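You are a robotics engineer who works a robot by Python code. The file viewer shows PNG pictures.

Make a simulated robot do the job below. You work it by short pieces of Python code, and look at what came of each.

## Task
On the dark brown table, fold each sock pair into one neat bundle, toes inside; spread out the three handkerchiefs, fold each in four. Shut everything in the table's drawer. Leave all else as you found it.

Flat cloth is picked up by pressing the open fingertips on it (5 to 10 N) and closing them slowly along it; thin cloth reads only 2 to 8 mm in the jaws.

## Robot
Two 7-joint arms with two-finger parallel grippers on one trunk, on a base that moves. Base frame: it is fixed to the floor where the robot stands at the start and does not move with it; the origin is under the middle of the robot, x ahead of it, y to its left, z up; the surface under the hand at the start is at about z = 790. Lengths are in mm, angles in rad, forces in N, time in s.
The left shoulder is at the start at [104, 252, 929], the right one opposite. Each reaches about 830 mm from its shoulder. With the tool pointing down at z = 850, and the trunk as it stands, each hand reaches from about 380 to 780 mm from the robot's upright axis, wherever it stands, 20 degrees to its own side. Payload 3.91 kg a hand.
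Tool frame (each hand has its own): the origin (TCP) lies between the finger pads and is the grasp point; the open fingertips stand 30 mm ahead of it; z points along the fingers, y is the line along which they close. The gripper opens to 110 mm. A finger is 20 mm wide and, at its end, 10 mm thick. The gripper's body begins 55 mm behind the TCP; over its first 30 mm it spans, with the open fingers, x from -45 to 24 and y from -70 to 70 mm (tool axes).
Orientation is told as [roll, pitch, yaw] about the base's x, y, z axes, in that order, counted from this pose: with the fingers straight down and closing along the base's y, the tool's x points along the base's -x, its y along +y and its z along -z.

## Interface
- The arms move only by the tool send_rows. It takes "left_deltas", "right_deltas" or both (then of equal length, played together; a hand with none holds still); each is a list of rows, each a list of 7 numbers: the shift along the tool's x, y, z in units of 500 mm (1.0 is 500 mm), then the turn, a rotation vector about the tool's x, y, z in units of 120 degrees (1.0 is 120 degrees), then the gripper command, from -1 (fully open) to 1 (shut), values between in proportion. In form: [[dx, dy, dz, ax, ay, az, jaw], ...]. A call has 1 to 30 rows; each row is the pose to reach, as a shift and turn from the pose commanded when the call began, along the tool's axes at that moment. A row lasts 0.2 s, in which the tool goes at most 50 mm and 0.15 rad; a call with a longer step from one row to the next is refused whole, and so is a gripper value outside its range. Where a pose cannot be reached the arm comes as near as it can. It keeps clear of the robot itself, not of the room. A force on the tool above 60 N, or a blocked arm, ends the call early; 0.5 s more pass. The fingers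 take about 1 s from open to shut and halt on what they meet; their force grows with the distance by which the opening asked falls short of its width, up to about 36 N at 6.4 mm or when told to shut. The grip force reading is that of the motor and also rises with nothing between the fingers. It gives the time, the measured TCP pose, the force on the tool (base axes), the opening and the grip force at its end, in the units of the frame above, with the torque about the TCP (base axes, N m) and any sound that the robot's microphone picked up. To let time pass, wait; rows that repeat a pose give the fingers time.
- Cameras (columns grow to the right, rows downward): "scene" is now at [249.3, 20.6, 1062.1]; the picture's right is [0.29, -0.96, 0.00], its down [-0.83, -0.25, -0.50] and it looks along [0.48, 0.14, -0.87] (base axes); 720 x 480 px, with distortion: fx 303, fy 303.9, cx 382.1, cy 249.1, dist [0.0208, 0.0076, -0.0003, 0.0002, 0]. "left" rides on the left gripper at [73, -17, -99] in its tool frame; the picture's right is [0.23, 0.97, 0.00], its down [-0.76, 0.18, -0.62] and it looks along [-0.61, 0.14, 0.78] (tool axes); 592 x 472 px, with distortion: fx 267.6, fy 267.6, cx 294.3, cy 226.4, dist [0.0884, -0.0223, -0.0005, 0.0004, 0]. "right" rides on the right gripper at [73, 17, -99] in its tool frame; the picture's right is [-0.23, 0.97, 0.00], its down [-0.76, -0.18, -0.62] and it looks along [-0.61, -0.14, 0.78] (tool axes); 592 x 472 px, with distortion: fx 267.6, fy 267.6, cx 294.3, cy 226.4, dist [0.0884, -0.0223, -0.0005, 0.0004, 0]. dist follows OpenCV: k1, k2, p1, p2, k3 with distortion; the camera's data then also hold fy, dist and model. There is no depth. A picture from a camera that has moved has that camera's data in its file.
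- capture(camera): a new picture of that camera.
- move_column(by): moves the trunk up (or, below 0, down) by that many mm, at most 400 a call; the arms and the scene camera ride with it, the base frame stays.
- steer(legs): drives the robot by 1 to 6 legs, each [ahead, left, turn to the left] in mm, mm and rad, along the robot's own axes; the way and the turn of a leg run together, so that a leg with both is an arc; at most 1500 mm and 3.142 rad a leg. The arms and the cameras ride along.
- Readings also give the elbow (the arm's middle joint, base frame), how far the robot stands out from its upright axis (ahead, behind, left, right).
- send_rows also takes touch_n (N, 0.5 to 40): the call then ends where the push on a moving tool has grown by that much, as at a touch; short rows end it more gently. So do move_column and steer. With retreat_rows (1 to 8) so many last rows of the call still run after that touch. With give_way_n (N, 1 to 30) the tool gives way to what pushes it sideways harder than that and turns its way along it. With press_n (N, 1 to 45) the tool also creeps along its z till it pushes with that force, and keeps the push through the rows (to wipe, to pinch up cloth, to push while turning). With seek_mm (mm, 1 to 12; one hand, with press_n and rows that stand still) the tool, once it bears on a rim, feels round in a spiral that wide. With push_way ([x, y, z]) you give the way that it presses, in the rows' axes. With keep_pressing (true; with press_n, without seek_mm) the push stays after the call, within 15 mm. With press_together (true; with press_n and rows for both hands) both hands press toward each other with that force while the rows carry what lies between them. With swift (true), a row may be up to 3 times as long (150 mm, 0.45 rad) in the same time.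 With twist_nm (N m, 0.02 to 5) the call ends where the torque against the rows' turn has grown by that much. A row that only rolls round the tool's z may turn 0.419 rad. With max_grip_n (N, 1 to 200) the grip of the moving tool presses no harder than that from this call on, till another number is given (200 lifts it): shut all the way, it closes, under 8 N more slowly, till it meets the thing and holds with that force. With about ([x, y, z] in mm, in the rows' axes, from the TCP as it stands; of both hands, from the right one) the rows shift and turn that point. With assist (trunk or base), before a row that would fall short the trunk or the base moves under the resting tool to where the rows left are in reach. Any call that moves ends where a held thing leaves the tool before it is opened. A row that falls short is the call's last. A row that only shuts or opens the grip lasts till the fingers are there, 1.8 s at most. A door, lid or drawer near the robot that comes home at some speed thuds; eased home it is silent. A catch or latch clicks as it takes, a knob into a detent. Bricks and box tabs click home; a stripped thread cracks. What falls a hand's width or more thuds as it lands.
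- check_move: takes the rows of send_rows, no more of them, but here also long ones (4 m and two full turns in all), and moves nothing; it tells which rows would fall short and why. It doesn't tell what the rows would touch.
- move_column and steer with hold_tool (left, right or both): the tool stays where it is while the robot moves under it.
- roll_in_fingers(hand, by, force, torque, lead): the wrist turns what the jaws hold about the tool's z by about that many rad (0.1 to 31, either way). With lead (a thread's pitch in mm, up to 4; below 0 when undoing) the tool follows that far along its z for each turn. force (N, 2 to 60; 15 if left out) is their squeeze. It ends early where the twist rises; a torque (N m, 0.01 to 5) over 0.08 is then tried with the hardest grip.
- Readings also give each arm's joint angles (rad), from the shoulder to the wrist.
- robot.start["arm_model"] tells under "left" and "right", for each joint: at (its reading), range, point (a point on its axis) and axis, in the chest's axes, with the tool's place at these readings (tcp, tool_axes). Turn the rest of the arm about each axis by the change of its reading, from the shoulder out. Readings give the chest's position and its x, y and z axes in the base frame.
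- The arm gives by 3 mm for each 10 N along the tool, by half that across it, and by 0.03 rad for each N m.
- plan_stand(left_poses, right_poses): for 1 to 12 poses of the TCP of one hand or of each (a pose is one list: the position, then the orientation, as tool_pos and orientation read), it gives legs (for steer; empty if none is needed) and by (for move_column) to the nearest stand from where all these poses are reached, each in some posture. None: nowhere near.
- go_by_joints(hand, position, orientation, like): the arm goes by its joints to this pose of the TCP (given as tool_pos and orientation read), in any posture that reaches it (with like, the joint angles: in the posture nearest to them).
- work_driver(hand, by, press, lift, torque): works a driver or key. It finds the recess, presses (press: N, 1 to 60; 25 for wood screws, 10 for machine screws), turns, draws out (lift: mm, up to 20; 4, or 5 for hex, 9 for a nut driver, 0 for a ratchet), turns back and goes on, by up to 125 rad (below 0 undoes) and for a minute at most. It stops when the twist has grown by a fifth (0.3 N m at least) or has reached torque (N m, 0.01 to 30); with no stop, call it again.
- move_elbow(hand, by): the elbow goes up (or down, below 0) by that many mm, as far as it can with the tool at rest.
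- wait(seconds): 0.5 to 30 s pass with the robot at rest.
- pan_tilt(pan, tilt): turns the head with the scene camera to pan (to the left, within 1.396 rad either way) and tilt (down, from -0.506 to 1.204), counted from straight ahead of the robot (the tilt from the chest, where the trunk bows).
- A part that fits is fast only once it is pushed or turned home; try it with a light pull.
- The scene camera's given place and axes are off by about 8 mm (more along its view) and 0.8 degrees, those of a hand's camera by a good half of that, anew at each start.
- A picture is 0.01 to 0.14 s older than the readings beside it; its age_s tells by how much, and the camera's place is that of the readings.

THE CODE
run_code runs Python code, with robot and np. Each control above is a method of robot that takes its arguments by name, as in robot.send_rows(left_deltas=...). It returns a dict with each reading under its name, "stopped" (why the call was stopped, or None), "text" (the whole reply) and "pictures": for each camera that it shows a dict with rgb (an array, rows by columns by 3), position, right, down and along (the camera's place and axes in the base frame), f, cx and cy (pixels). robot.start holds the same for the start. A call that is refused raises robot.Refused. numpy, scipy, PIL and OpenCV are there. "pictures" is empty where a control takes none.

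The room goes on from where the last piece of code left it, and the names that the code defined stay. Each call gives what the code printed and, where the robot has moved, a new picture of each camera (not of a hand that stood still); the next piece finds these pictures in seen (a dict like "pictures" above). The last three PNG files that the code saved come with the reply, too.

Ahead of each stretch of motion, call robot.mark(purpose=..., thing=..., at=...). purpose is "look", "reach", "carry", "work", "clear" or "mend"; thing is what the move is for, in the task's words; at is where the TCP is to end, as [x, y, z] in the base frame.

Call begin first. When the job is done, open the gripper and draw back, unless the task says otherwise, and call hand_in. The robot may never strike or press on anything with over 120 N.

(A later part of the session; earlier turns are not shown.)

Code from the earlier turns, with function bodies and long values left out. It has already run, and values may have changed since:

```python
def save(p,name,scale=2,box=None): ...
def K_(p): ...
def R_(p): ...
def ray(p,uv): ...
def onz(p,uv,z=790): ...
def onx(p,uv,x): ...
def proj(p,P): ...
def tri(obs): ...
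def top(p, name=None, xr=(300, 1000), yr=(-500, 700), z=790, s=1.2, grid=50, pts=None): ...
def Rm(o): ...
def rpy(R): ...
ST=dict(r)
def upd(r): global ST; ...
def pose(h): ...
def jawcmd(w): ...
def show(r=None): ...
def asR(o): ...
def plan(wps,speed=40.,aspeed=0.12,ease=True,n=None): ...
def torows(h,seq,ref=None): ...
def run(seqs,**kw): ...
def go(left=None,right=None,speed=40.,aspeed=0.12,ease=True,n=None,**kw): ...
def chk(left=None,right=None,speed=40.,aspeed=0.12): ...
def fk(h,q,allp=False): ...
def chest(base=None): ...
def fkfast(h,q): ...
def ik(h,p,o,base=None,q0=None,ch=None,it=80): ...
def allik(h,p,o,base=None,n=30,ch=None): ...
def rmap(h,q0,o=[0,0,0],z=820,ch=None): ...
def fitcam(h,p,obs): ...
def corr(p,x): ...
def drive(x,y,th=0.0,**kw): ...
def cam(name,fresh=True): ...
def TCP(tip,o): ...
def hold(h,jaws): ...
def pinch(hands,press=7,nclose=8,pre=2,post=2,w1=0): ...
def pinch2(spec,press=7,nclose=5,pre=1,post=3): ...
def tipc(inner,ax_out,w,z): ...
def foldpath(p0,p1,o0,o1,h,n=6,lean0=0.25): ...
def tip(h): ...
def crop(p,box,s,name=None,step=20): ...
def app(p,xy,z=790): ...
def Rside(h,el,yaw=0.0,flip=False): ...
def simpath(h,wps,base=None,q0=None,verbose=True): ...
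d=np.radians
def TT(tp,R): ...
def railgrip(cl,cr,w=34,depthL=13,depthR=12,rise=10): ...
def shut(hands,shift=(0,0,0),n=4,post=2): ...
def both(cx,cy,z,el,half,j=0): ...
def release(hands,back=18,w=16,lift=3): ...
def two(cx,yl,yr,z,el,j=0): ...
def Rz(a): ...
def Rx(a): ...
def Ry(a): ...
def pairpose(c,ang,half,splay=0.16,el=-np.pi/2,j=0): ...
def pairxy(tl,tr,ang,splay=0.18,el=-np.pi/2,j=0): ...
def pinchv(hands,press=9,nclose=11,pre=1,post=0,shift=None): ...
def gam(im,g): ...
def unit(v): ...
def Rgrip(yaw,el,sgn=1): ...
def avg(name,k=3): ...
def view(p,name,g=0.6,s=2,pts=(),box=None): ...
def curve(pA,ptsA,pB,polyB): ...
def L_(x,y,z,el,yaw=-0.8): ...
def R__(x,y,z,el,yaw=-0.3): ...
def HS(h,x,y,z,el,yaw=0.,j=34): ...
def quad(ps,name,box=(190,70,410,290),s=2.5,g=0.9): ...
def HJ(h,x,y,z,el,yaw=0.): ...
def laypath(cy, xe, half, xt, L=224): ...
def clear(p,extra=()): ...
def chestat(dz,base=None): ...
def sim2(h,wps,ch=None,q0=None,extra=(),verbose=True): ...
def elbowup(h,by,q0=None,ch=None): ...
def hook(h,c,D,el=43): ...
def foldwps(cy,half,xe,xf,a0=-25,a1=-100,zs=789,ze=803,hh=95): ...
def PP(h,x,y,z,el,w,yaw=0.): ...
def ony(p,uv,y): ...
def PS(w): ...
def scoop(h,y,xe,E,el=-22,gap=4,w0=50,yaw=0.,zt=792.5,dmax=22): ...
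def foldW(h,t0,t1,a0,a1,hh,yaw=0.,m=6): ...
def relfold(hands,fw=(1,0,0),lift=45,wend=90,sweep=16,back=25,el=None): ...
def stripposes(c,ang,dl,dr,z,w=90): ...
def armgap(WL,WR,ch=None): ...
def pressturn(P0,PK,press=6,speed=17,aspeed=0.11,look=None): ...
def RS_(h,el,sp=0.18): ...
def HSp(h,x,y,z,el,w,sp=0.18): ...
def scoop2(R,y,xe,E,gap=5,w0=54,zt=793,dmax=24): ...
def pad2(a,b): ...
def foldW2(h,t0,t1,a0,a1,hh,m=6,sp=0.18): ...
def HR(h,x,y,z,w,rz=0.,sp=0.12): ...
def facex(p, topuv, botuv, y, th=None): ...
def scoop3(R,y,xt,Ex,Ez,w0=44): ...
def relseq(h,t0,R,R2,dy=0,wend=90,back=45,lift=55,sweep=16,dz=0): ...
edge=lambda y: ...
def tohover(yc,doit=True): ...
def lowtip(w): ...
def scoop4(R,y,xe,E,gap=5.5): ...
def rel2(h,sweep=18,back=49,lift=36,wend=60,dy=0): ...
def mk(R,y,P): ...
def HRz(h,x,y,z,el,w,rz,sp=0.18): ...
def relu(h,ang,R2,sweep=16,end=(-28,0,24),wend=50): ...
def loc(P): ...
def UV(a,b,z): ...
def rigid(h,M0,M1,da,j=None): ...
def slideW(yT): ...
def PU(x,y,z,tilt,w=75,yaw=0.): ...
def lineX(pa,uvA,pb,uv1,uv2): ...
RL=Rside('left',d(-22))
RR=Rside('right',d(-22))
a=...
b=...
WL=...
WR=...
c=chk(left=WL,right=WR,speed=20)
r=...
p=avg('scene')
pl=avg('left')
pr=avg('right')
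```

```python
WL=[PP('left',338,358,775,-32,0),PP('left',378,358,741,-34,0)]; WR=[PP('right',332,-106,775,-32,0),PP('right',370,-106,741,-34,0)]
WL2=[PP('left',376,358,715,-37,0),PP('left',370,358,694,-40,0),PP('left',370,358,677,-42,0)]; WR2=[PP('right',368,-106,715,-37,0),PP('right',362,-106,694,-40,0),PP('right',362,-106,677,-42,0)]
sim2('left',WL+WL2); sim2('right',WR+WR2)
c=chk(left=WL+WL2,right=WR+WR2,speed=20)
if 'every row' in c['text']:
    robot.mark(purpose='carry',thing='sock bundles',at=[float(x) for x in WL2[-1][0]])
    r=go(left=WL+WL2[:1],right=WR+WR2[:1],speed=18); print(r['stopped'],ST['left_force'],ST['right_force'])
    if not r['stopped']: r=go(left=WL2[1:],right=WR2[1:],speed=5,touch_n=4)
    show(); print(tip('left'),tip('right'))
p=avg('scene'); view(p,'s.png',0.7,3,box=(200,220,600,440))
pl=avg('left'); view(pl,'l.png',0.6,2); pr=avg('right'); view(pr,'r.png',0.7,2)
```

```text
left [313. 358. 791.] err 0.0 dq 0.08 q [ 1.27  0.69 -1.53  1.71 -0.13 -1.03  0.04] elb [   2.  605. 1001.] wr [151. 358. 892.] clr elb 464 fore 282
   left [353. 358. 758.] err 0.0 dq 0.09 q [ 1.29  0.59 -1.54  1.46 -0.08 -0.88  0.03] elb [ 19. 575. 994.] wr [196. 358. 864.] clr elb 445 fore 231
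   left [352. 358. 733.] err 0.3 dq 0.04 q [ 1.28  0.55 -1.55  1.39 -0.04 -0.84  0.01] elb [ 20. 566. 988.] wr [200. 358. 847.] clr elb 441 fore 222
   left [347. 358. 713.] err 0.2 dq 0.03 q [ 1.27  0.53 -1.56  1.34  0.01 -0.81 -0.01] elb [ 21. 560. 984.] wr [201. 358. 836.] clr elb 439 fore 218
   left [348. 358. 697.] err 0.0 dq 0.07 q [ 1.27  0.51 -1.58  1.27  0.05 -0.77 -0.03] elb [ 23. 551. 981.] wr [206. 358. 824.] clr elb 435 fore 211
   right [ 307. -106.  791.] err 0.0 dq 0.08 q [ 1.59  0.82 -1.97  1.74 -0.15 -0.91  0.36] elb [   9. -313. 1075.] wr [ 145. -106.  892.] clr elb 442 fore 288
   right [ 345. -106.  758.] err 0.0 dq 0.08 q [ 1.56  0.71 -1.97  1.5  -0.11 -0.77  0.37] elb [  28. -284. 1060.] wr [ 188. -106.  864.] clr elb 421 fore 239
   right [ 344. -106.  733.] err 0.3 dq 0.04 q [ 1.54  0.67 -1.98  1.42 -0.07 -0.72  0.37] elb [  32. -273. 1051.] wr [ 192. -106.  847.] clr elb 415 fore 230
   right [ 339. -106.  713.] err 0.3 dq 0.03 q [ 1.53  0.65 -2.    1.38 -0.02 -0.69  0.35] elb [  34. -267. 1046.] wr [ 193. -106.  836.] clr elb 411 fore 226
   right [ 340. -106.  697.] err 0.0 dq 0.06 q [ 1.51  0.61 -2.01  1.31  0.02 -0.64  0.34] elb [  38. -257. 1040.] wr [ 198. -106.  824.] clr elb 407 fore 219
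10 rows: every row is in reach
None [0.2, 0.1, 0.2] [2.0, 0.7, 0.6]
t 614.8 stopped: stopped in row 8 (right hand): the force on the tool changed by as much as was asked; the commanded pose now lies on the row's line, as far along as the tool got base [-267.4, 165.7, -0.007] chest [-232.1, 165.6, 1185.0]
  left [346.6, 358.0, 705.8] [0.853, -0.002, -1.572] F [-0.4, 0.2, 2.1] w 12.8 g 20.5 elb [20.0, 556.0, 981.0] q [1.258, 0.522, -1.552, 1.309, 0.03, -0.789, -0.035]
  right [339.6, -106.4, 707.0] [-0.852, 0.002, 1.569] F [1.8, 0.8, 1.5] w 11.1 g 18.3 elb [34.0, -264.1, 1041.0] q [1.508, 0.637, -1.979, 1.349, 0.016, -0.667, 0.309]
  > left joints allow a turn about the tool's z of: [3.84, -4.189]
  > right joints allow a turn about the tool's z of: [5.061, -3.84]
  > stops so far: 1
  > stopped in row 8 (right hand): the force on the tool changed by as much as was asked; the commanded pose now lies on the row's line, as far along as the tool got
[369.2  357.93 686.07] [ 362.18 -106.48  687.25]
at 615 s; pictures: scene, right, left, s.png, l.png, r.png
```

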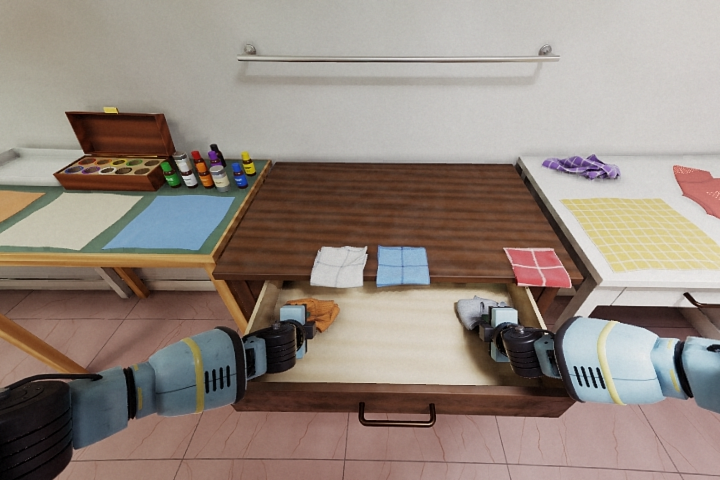

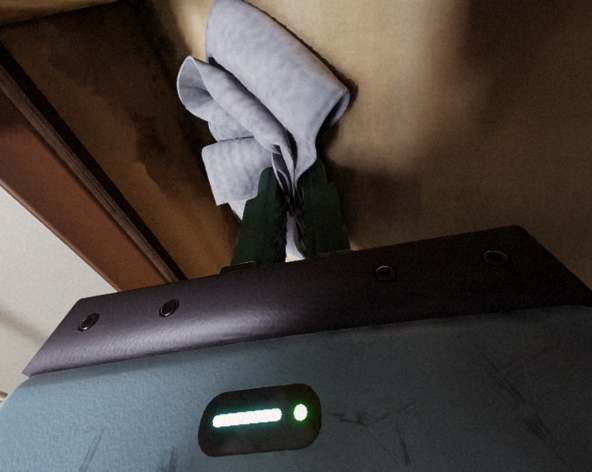

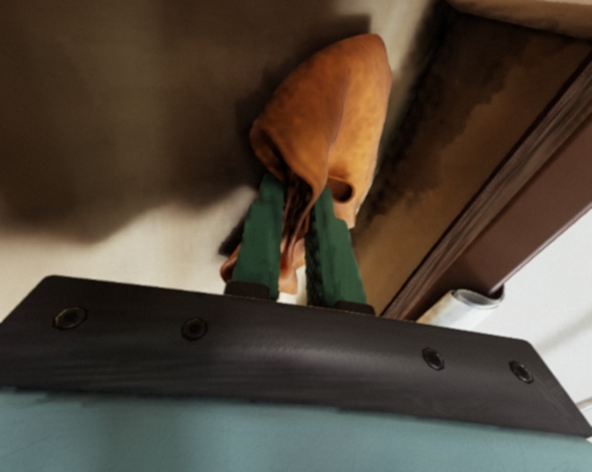

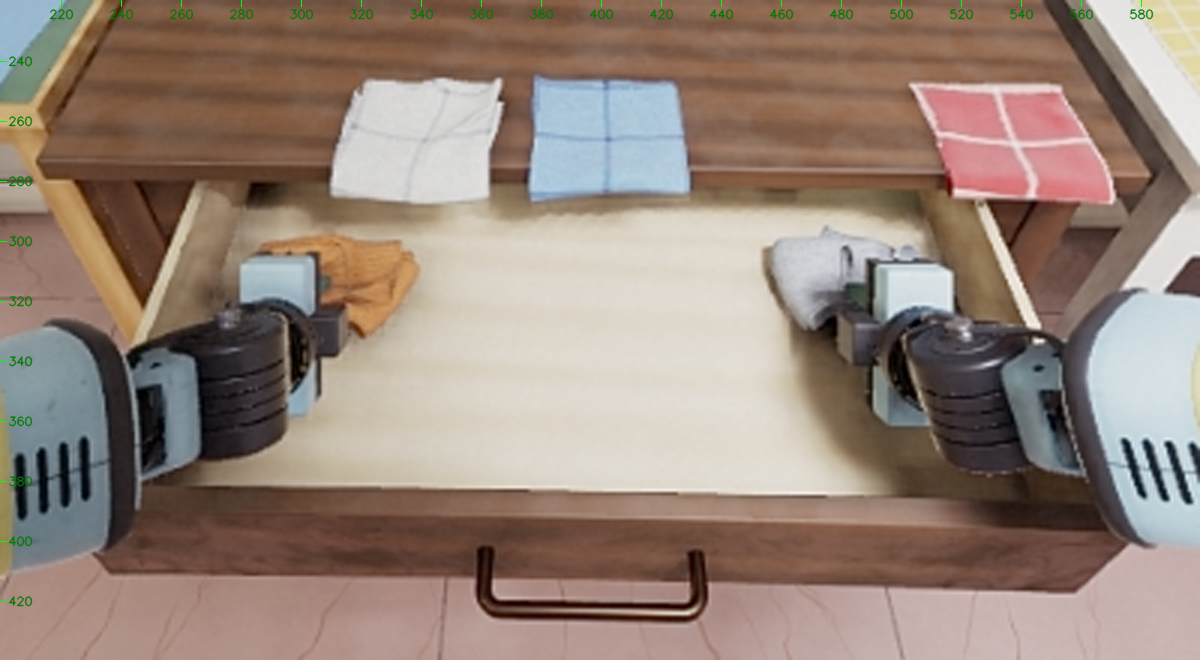

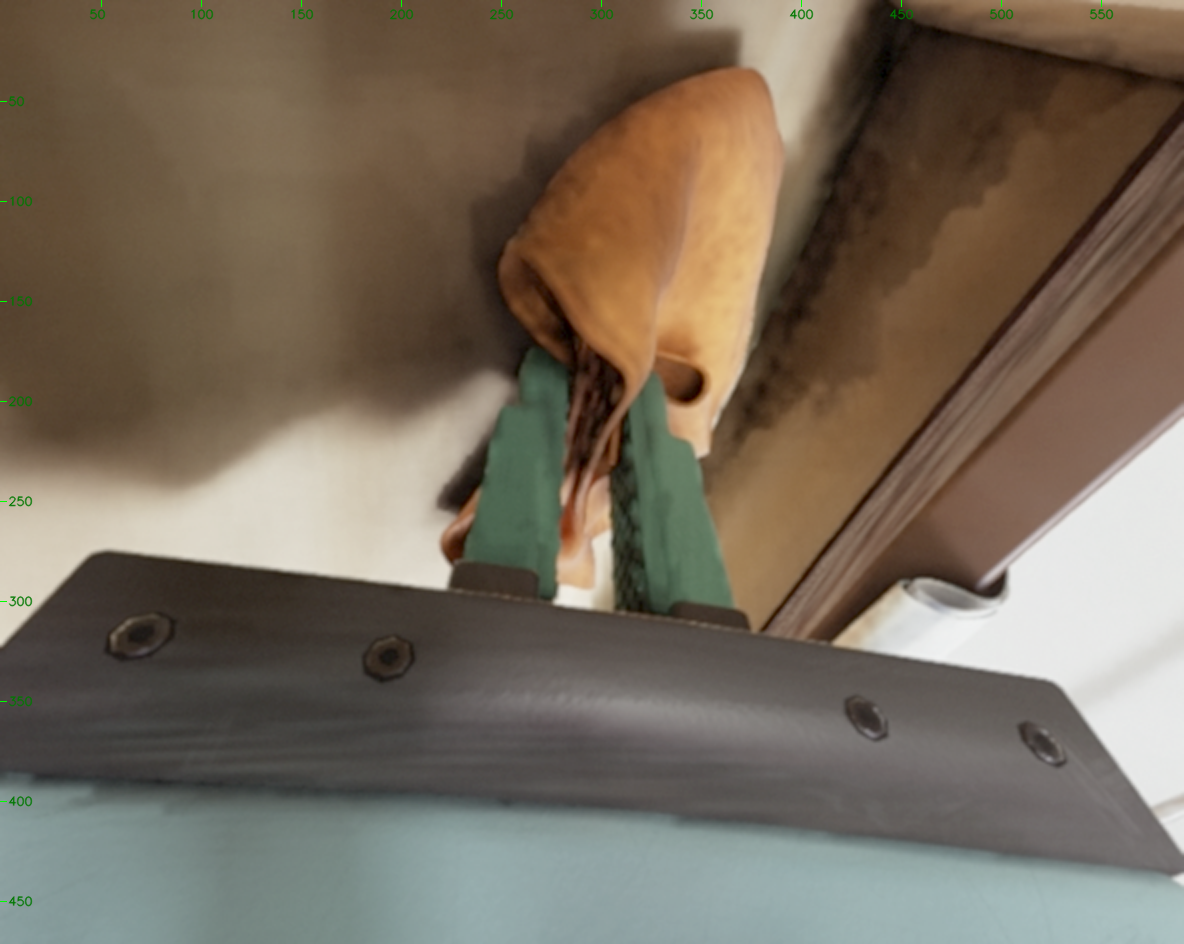

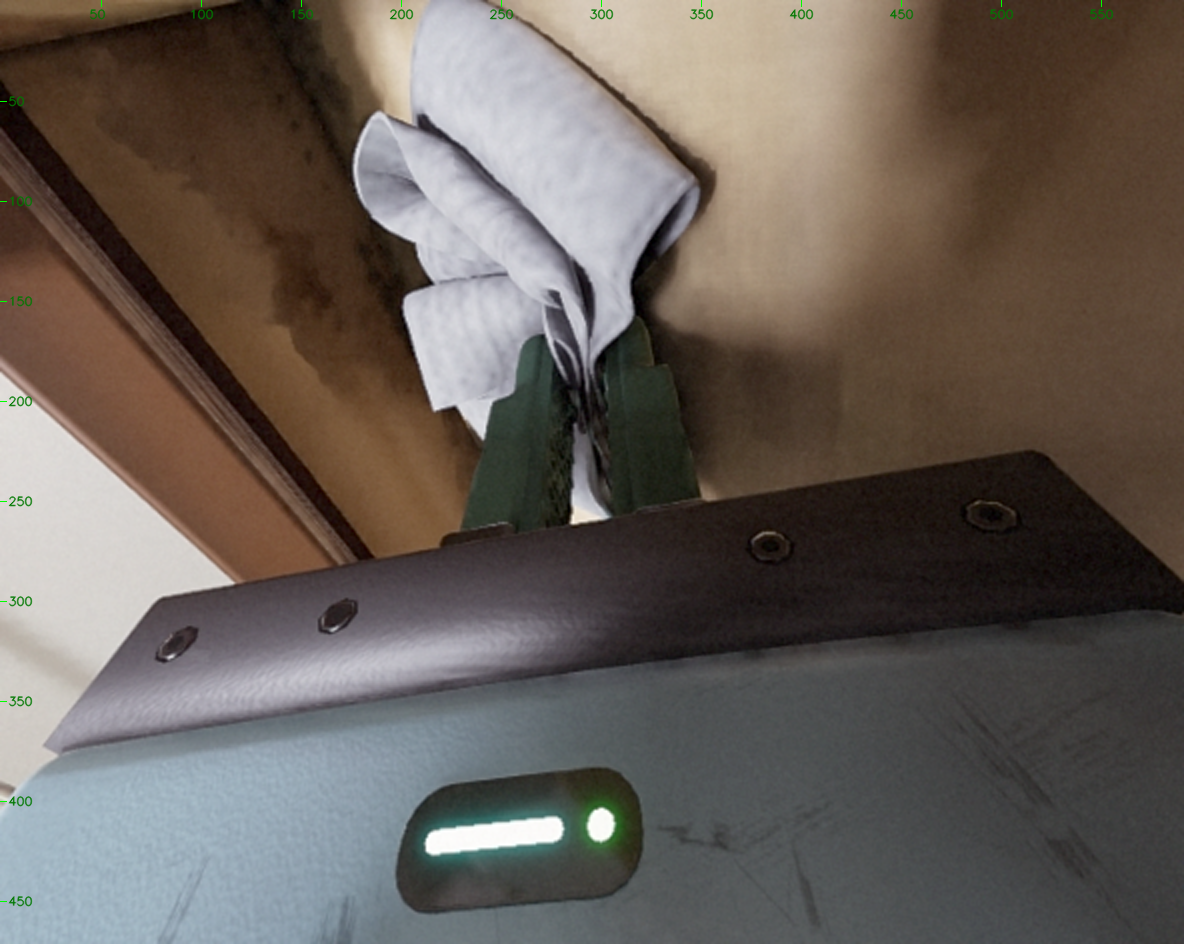

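```python
WL=[PP('left',376,358.5,690,-40,0),PP('left',402,360,689.5,-39,0)]; WR=[PP('right',369,-107,690.5,-40,0),PP('right',402,-108,690,-39,0)]
r=go(left=WL,right=WR,speed=10); print(r['stopped'],tip('left'),tip('right'),ST['left_force'],ST['right_force'])
def out(h,y,w0):
    R=pose(h)[1]; nn=R[:,1] if R[2,1]<0 else -R[:,1]; L=tip(h)+nn*w0/2
    return mk(R,y,[(L[0],L[2],w0+8),(L[0]-1,L[2],w0+16),(L[0]-6,L[2],w0+22),(L[0]-16,L[2],w0+26),(L[0]-30,L[2]+1,w0+28),(L[0]-46,L[2]+6,w0+30),(L[0]-62,L[2]+22,w0+32)])
if not r['stopped']:
    a=out('left',360,13); b=out('right',-108,11)
    print([lowtip(w) for w in a])
    robot.mark(purpose='clear',thing='sock bundles',at=[float(x) for x in a[-1][0]])
    r=run({'left':a,'right':b},max_grip_n=200); show()
p=avg('scene'); view(p,'s.png',0.7,3,box=(200,220,600,440))
pl=avg('left'); view(pl,'l.png',0.6,2); pr=avg('right'); view(pr,'r.png',0.7,2)
```

```text
None [402.08 360.07 688.74] [ 402.24 -107.66  689.41] [-0.5, 0.3, 1.2] [1.4, 1.2, 0.8]
[(array([397.9, 360. , 683.7]), array([411.3, 360.1, 699.9]), 21), (array([396.9, 360. , 683.7]), array([415.5, 360.1, 706.1]), 29), (array([391.9, 360. , 683.7]), array([414.3, 360.2, 710.7]), 35), (array([381.9, 360. , 683.7]), array([406.8, 360.2, 713.7]), 39), (array([367.9, 360. , 684.7]), array([394.1, 360.2, 716.3]), 41), (array([351.9, 360. , 689.7]), array([379.4, 360.2, 722.8]), 43), (array([335.9, 360. , 705.7]), array([364.7, 360.2, 740.4]), 45)]
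t 618.5 stopped: None base [-267.3, 165.7, -0.007] chest [-231.6, 165.3, 1184.4]
  left [327.5, 361.2, 742.0] [0.88, -0.004, -1.565] F [0.0, 0.3, 0.2] w 46.0 g 0.0 elb [11.9, 584.0, 993.0] q [1.272, 0.616, -1.541, 1.52, 0.019, -0.909, -0.026]
  right [326.9, -108.0, 741.8] [-0.892, 0.005, 1.567] F [1.8, 0.7, -0.2] w 44.1 g 0.0 elb [25.0, -287.9, 1058.9] q [1.552, 0.724, -1.97, 1.524, -0.009, -0.763, 0.298]
  > left joints allow a turn about the tool's z of: [3.84, -4.189]
  > right joints allow a turn about the tool's z of: [4.887, -3.84]
  > stops so far: 1
at 619 s; pictures: scene, right, left, s.png, l.png, r.png
```

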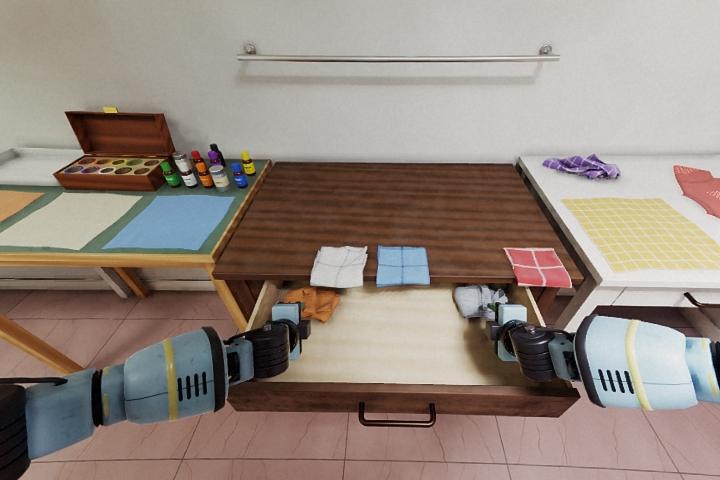

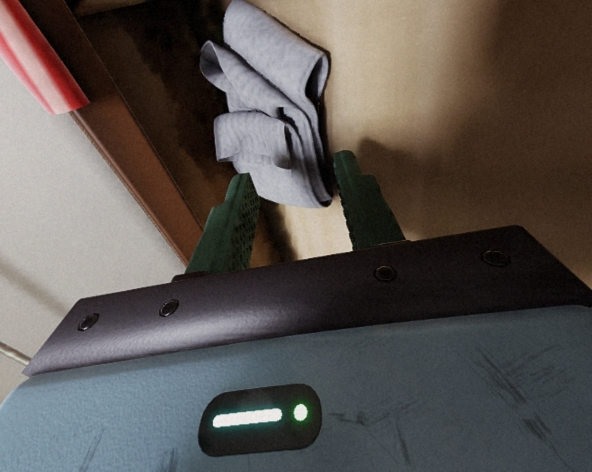

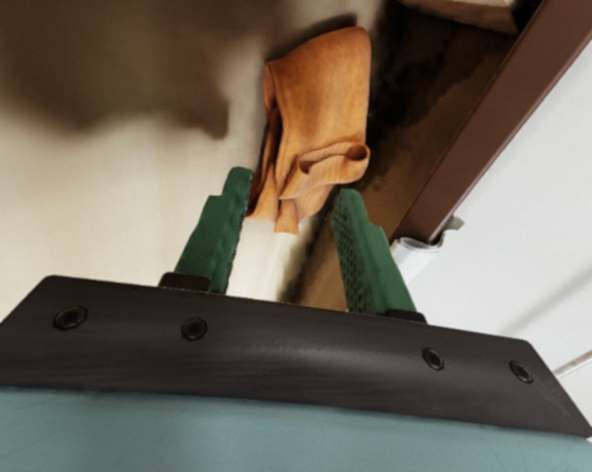

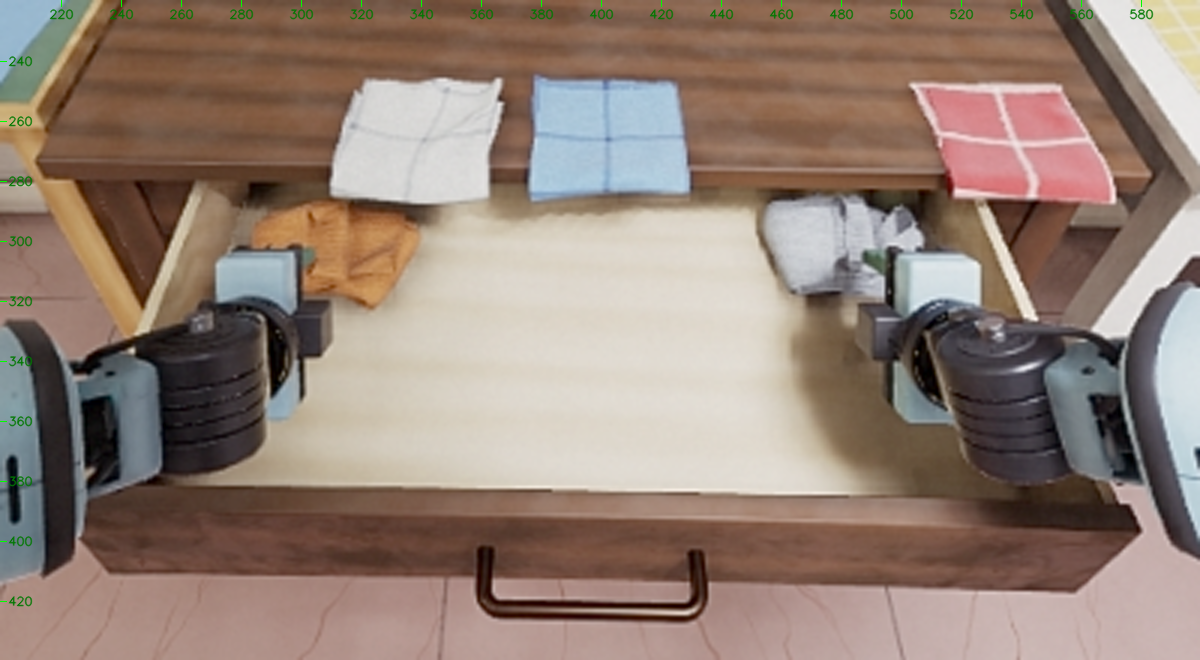

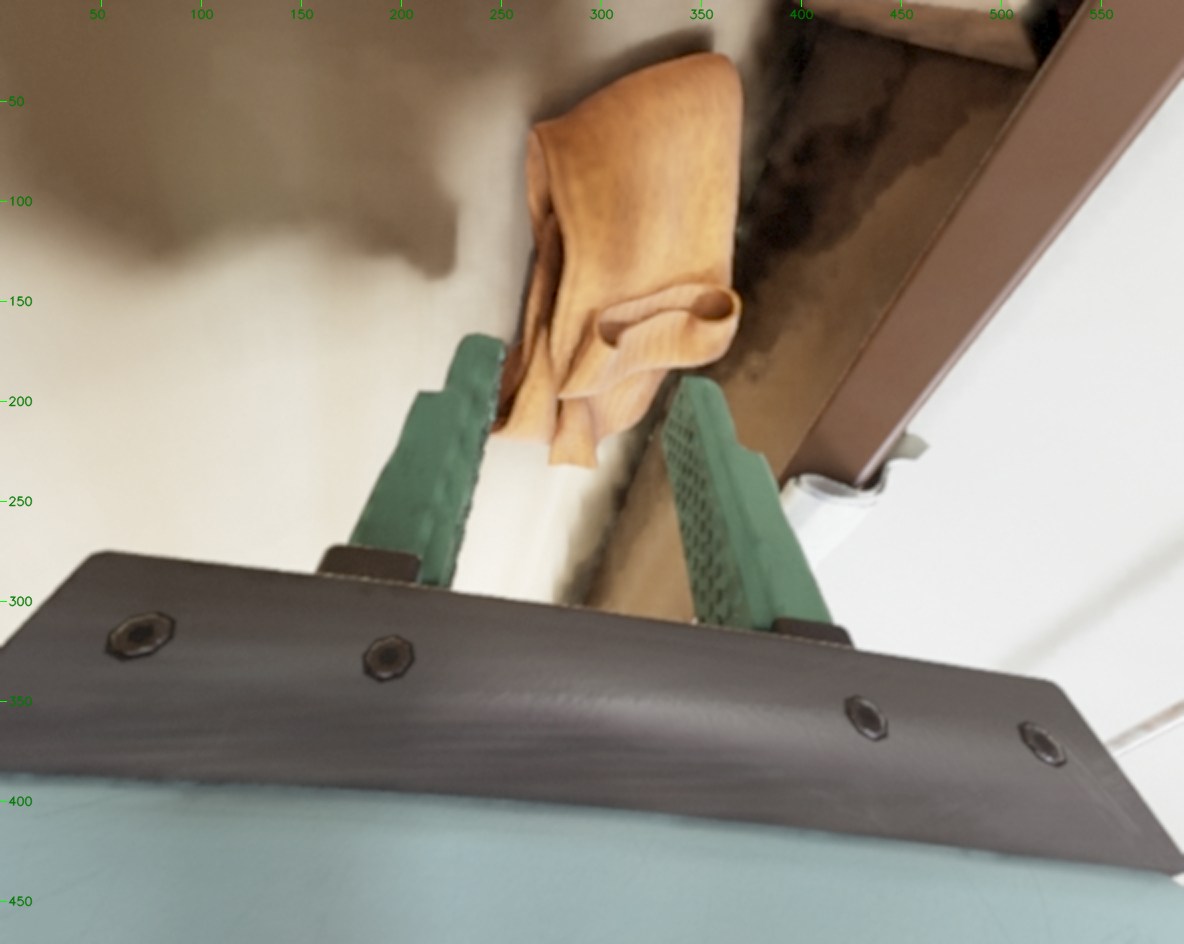

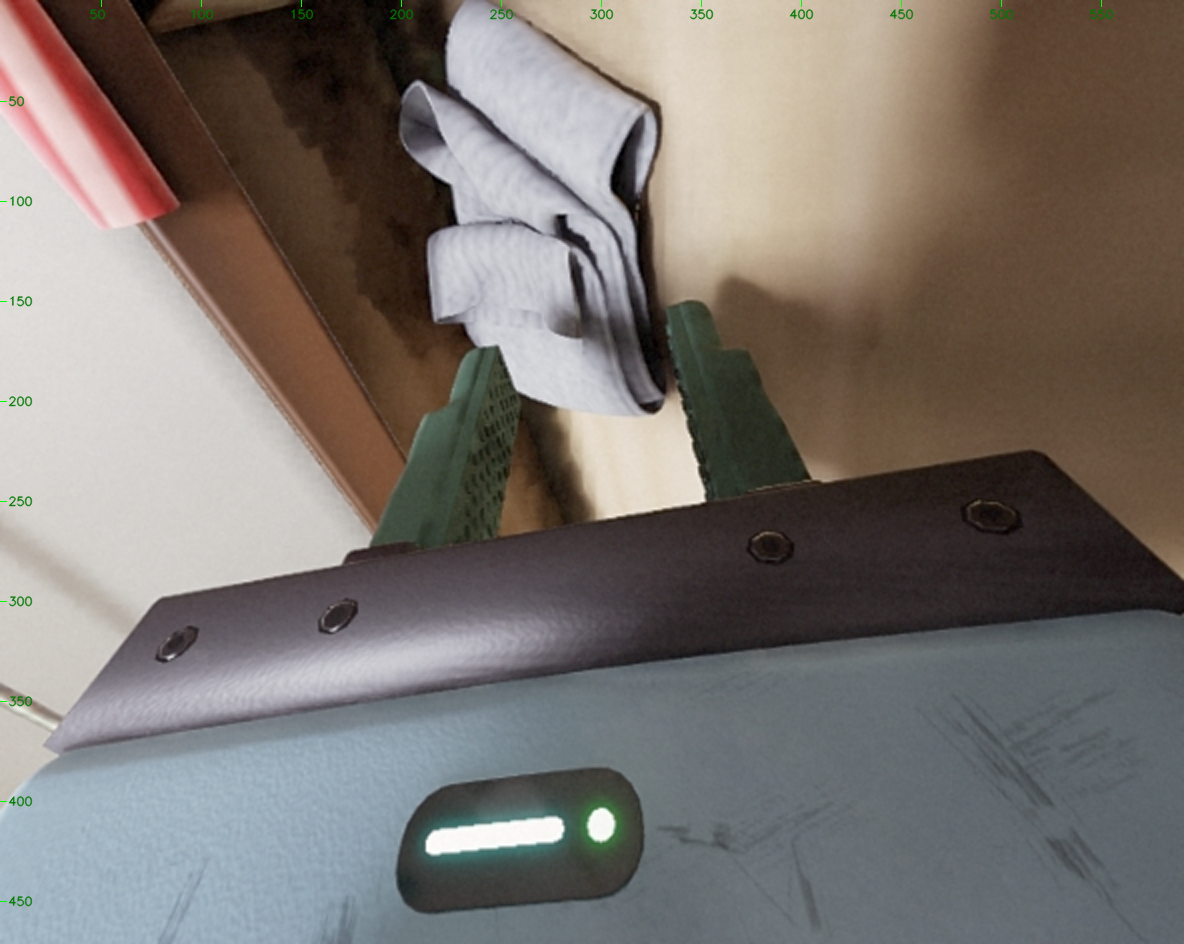

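```python
WL=[PP('left',338,345,760,-34,46),PP('left',345,300,792,-26,48),PP('left',362,270,797,-22,50)]
WR=[PP('right',335,-115,770,-34,46),PP('right',338,-165,806,-27,48),PP('right',356,-228,801,-23,50)]
c=chk(left=WL,right=WR,speed=26); print(sim2('right',WR,verbose=False)[1:])
if 'every row' in c['text']:
    robot.mark(purpose='reach',thing='white and red handkerchiefs',at=[float(x) for x in WL[-1][0]])
    r=go(left=WL,right=WR,speed=26); show()
p=avg('scene'); top(p,'t.png',(140,560),(-260,500),682,1.7)
pl=avg('left'); view(pl,'l.png',0.6,3,box=(120,0,480,320)); pr=avg('right'); view(pr,'r.png',0.7,3,box=(120,0,480,320))
```

```text
8 rows: every row is in reach
(0.01670548811609632, np.float64(429.22593338863396), np.float64(254.91041564337266))
t 620.7 stopped: None base [-267.4, 165.7, -0.007] chest [-232.1, 165.3, 1184.8]
  left [333.3, 269.0, 808.1] [1.185, 0.002, -1.574] F [-0.1, 0.2, 0.6] w 48.9 g 0.2 elb [26.0, 532.9, 973.1] q [1.251, 0.447, -1.518, 1.562, -0.339, -1.126, 0.103]
  right [328.3, -228.5, 812.5] [-1.162, -0.002, 1.576] F [1.8, 1.5, 0.2] w 50.2 g 0.0 elb [-46.9, -360.0, 1082.9] q [1.499, 1.038, -1.848, 1.597, -0.511, -0.637, 0.564]
  > left joints allow a turn about the tool's z of: [3.84, -3.84]
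  > right joints allow a turn about the tool's z of: [5.585, -4.014]
  > stops so far: 1
at 621 s; pictures: scene, right, left, t.png, l.png, r.png
```

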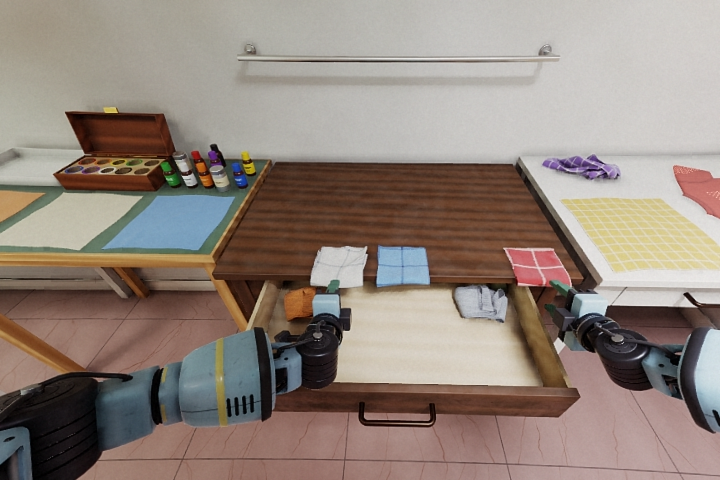

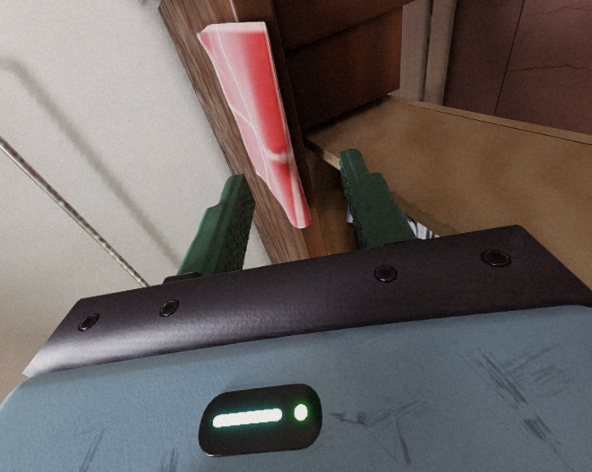

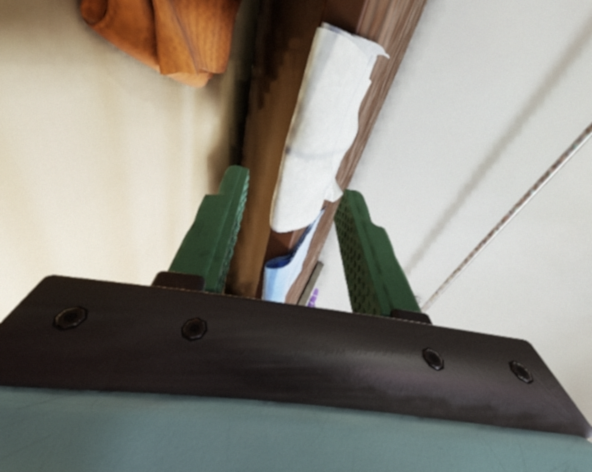

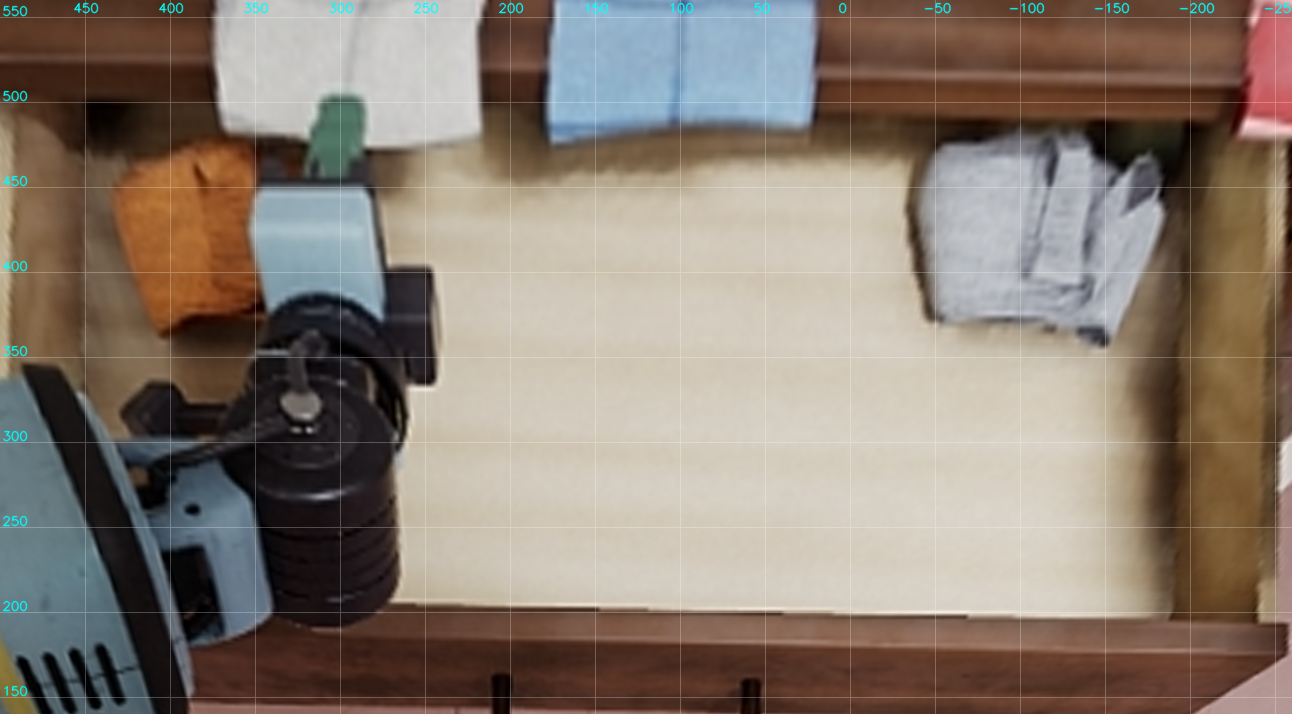

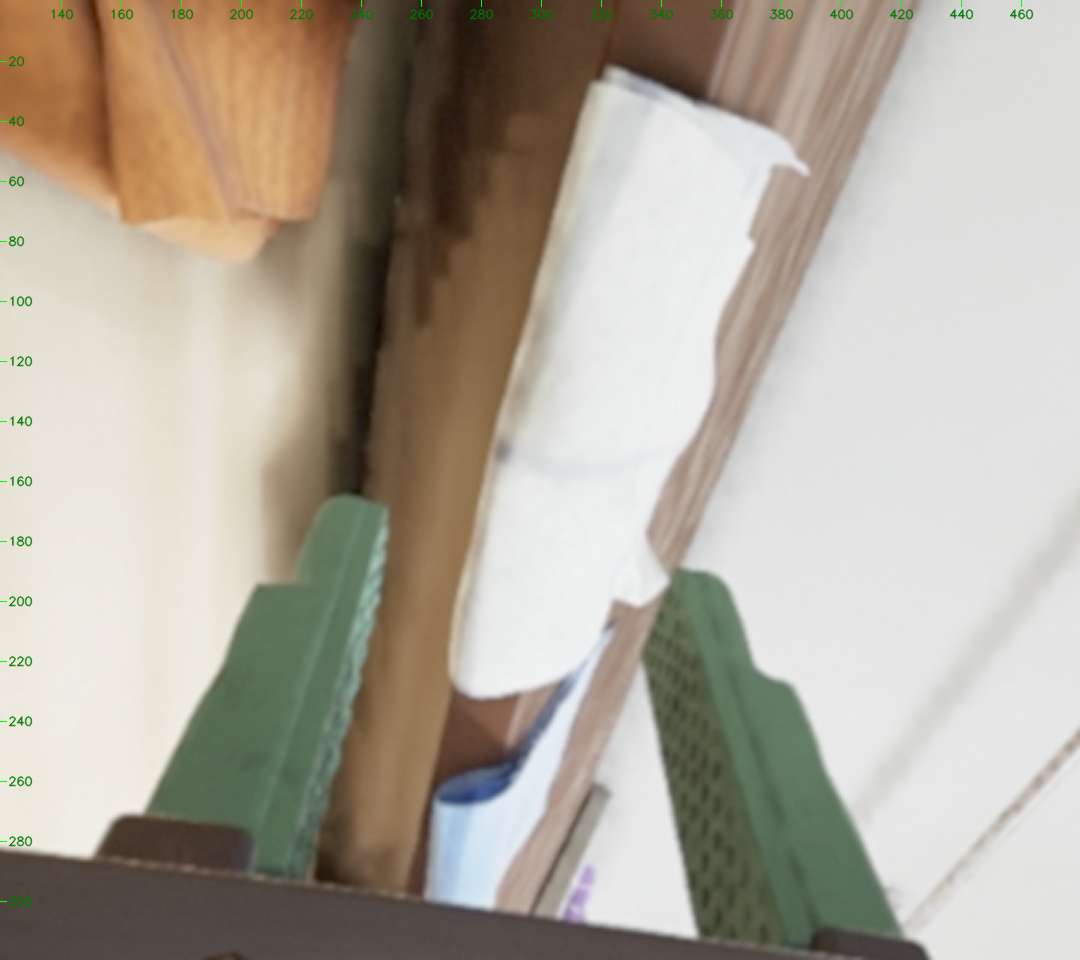

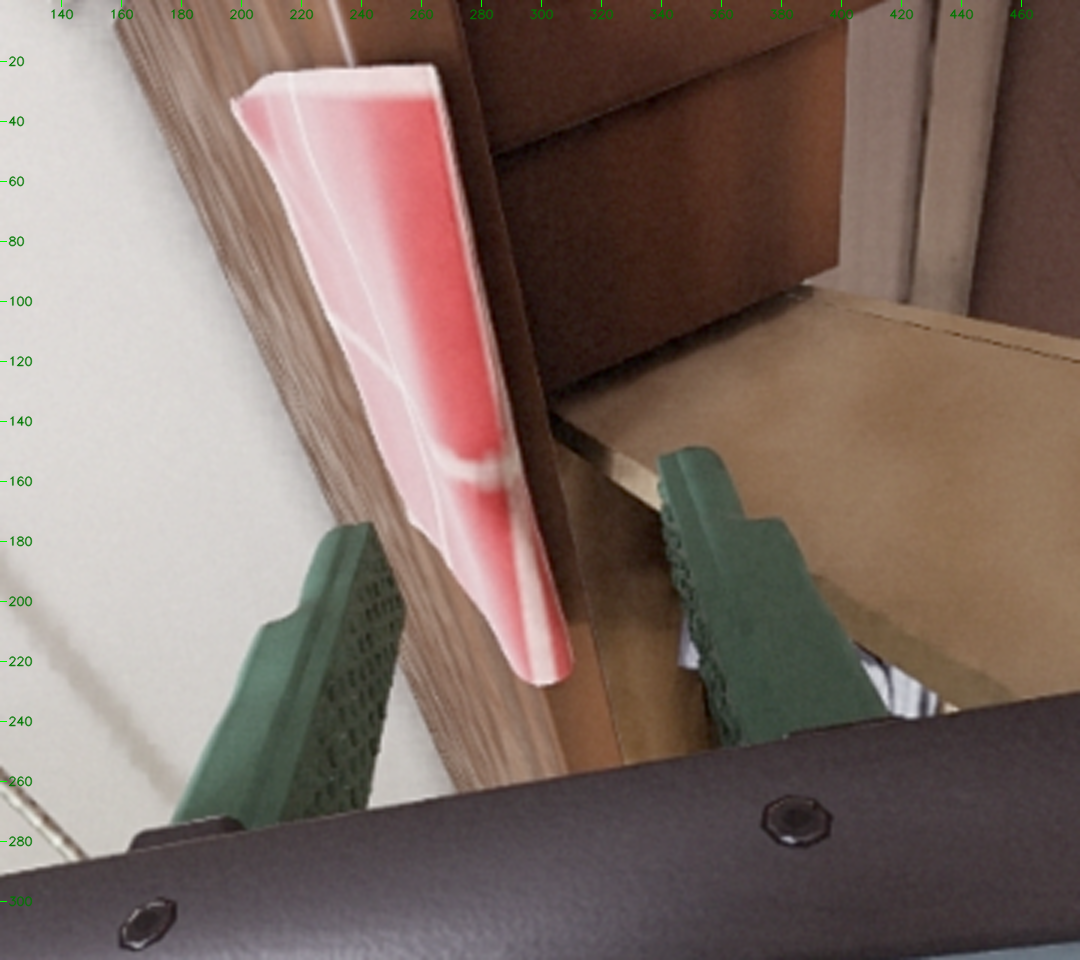

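```python
for x in (388,395,402): print('white',onx(pl,(284,149),x).round(1),'red',onx(pr,(294,156),x-5).round(1))
print(tri([(pl,(286,150)),(p,proj(p,[383,272,795]))]), tri([(pr,(290,156)),(p,proj(p,[381,-230,795]))]))
print(edge(270),edge(-231))
print('faces',[lineX(p,uv,pl,(324,2),(268,245)).round(1) for uv in [(300,280.3),(370,281.3)]],[lineX(p,uv,pr,(272,10),(318,220)).round(1) for uv in [(505,282.8),(575,283.5)]])
```

```text
white [388.  279.8 777.5] red [ 383.  -227.4  788.7]
white [395.  276.7 775.1] red [ 390.  -224.2  786.5]
white [402.  273.6 772.7] red [ 397.  -221.   784.3]
(array([398.86, 275.36, 775.55]), [array([ 0.7, -0.5]), array([0.2, 0.2])]) (array([ 381.26, -230.16,  792.93]), [array([-2. , -0.7]), array([-0.3,  0.5])])
420.0437037037037 409.3713567839196
faces [array([422.4, 368.7, 771.2]), array([418.3, 191.1, 771.1])] [array([ 411.1, -147.6,  772.6]), array([ 408.6, -319.3,  772.7])]
at 621 s; pictures: none, as the robot has not moved
```

```python
RL=Rside('left',d(-22)); RR=Rside('right',d(-22))
a=mk(RL,271,[(365,765,56),(390,759,58),(410,759,58),(413,765,52),(411,770,46),(409.5,776,39),(410.5,783,31),(412,789,22),(412.5,792.5,13),(413,795.5,6),(414,798,0),(414,798,0),(414,798,0)])
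b=mk(RR,-231,[(360,776,48),(380,775,45),(400,774,43),(402.5,776.5,40),(402.8,779.5,36),(402.8,782.5,32),(402.8,786,27),(402.8,789.5,21),(402.8,792.5,13),(403.2,795.5,6),(404,798,0),(404,798,0),(404,798,0)])
robot.mark(purpose='reach',thing='white and red handkerchiefs',at=[float(x) for x in a[-1][0]])
r=run({'left':a[:6],'right':b[:6]},touch_n=6); print(r['stopped'],tip('left'),tip('right'),ST['left_force'],ST['right_force'])
if not r['stopped']:
    r=run({'left':a[6:],'right':b[6:]})
show()
p=avg('scene'); view(p,'s.png',0.7,3,box=(200,220,600,440))
pl=avg('left'); view(pl,'l.png',0.6,3,box=(120,0,480,320)); pr=avg('right'); view(pr,'r.png',0.7,3,box=(120,0,480,320))
```

```text
None [417.4  271.03 794.26] [ 409.42 -231.23  797.27] [0.1, 0.2, 0.5] [2.0, 1.4, 0.4]
t 626.4 stopped: None base [-267.4, 165.7, -0.007] chest [-232.2, 165.5, 1184.9]
  left [385.6, 271.0, 809.0] [1.185, 0.002, -1.574] F [0.0, 0.2, 0.2] w 10.3 g 36.6 elb [41.1, 510.0, 980.9] q [1.295, 0.375, -1.48, 1.358, -0.302, -0.983, 0.084]
  right [376.4, -230.6, 810.2] [-1.19, -0.002, 1.569] F [2.8, 1.0, 2.9] w 2.5 g 36.0 elb [-19.1, -336.0, 1071.1] q [1.501, 0.923, -1.817, 1.391, -0.543, -0.56, 0.627]
  > left joints allow a turn about the tool's z of: [3.84, -3.665]
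  > right joints allow a turn about the tool's z of: [5.76, -4.014]
  > stops so far: 1
at 626 s; pictures: scene, right, left, s.png, l.png, r.png
```

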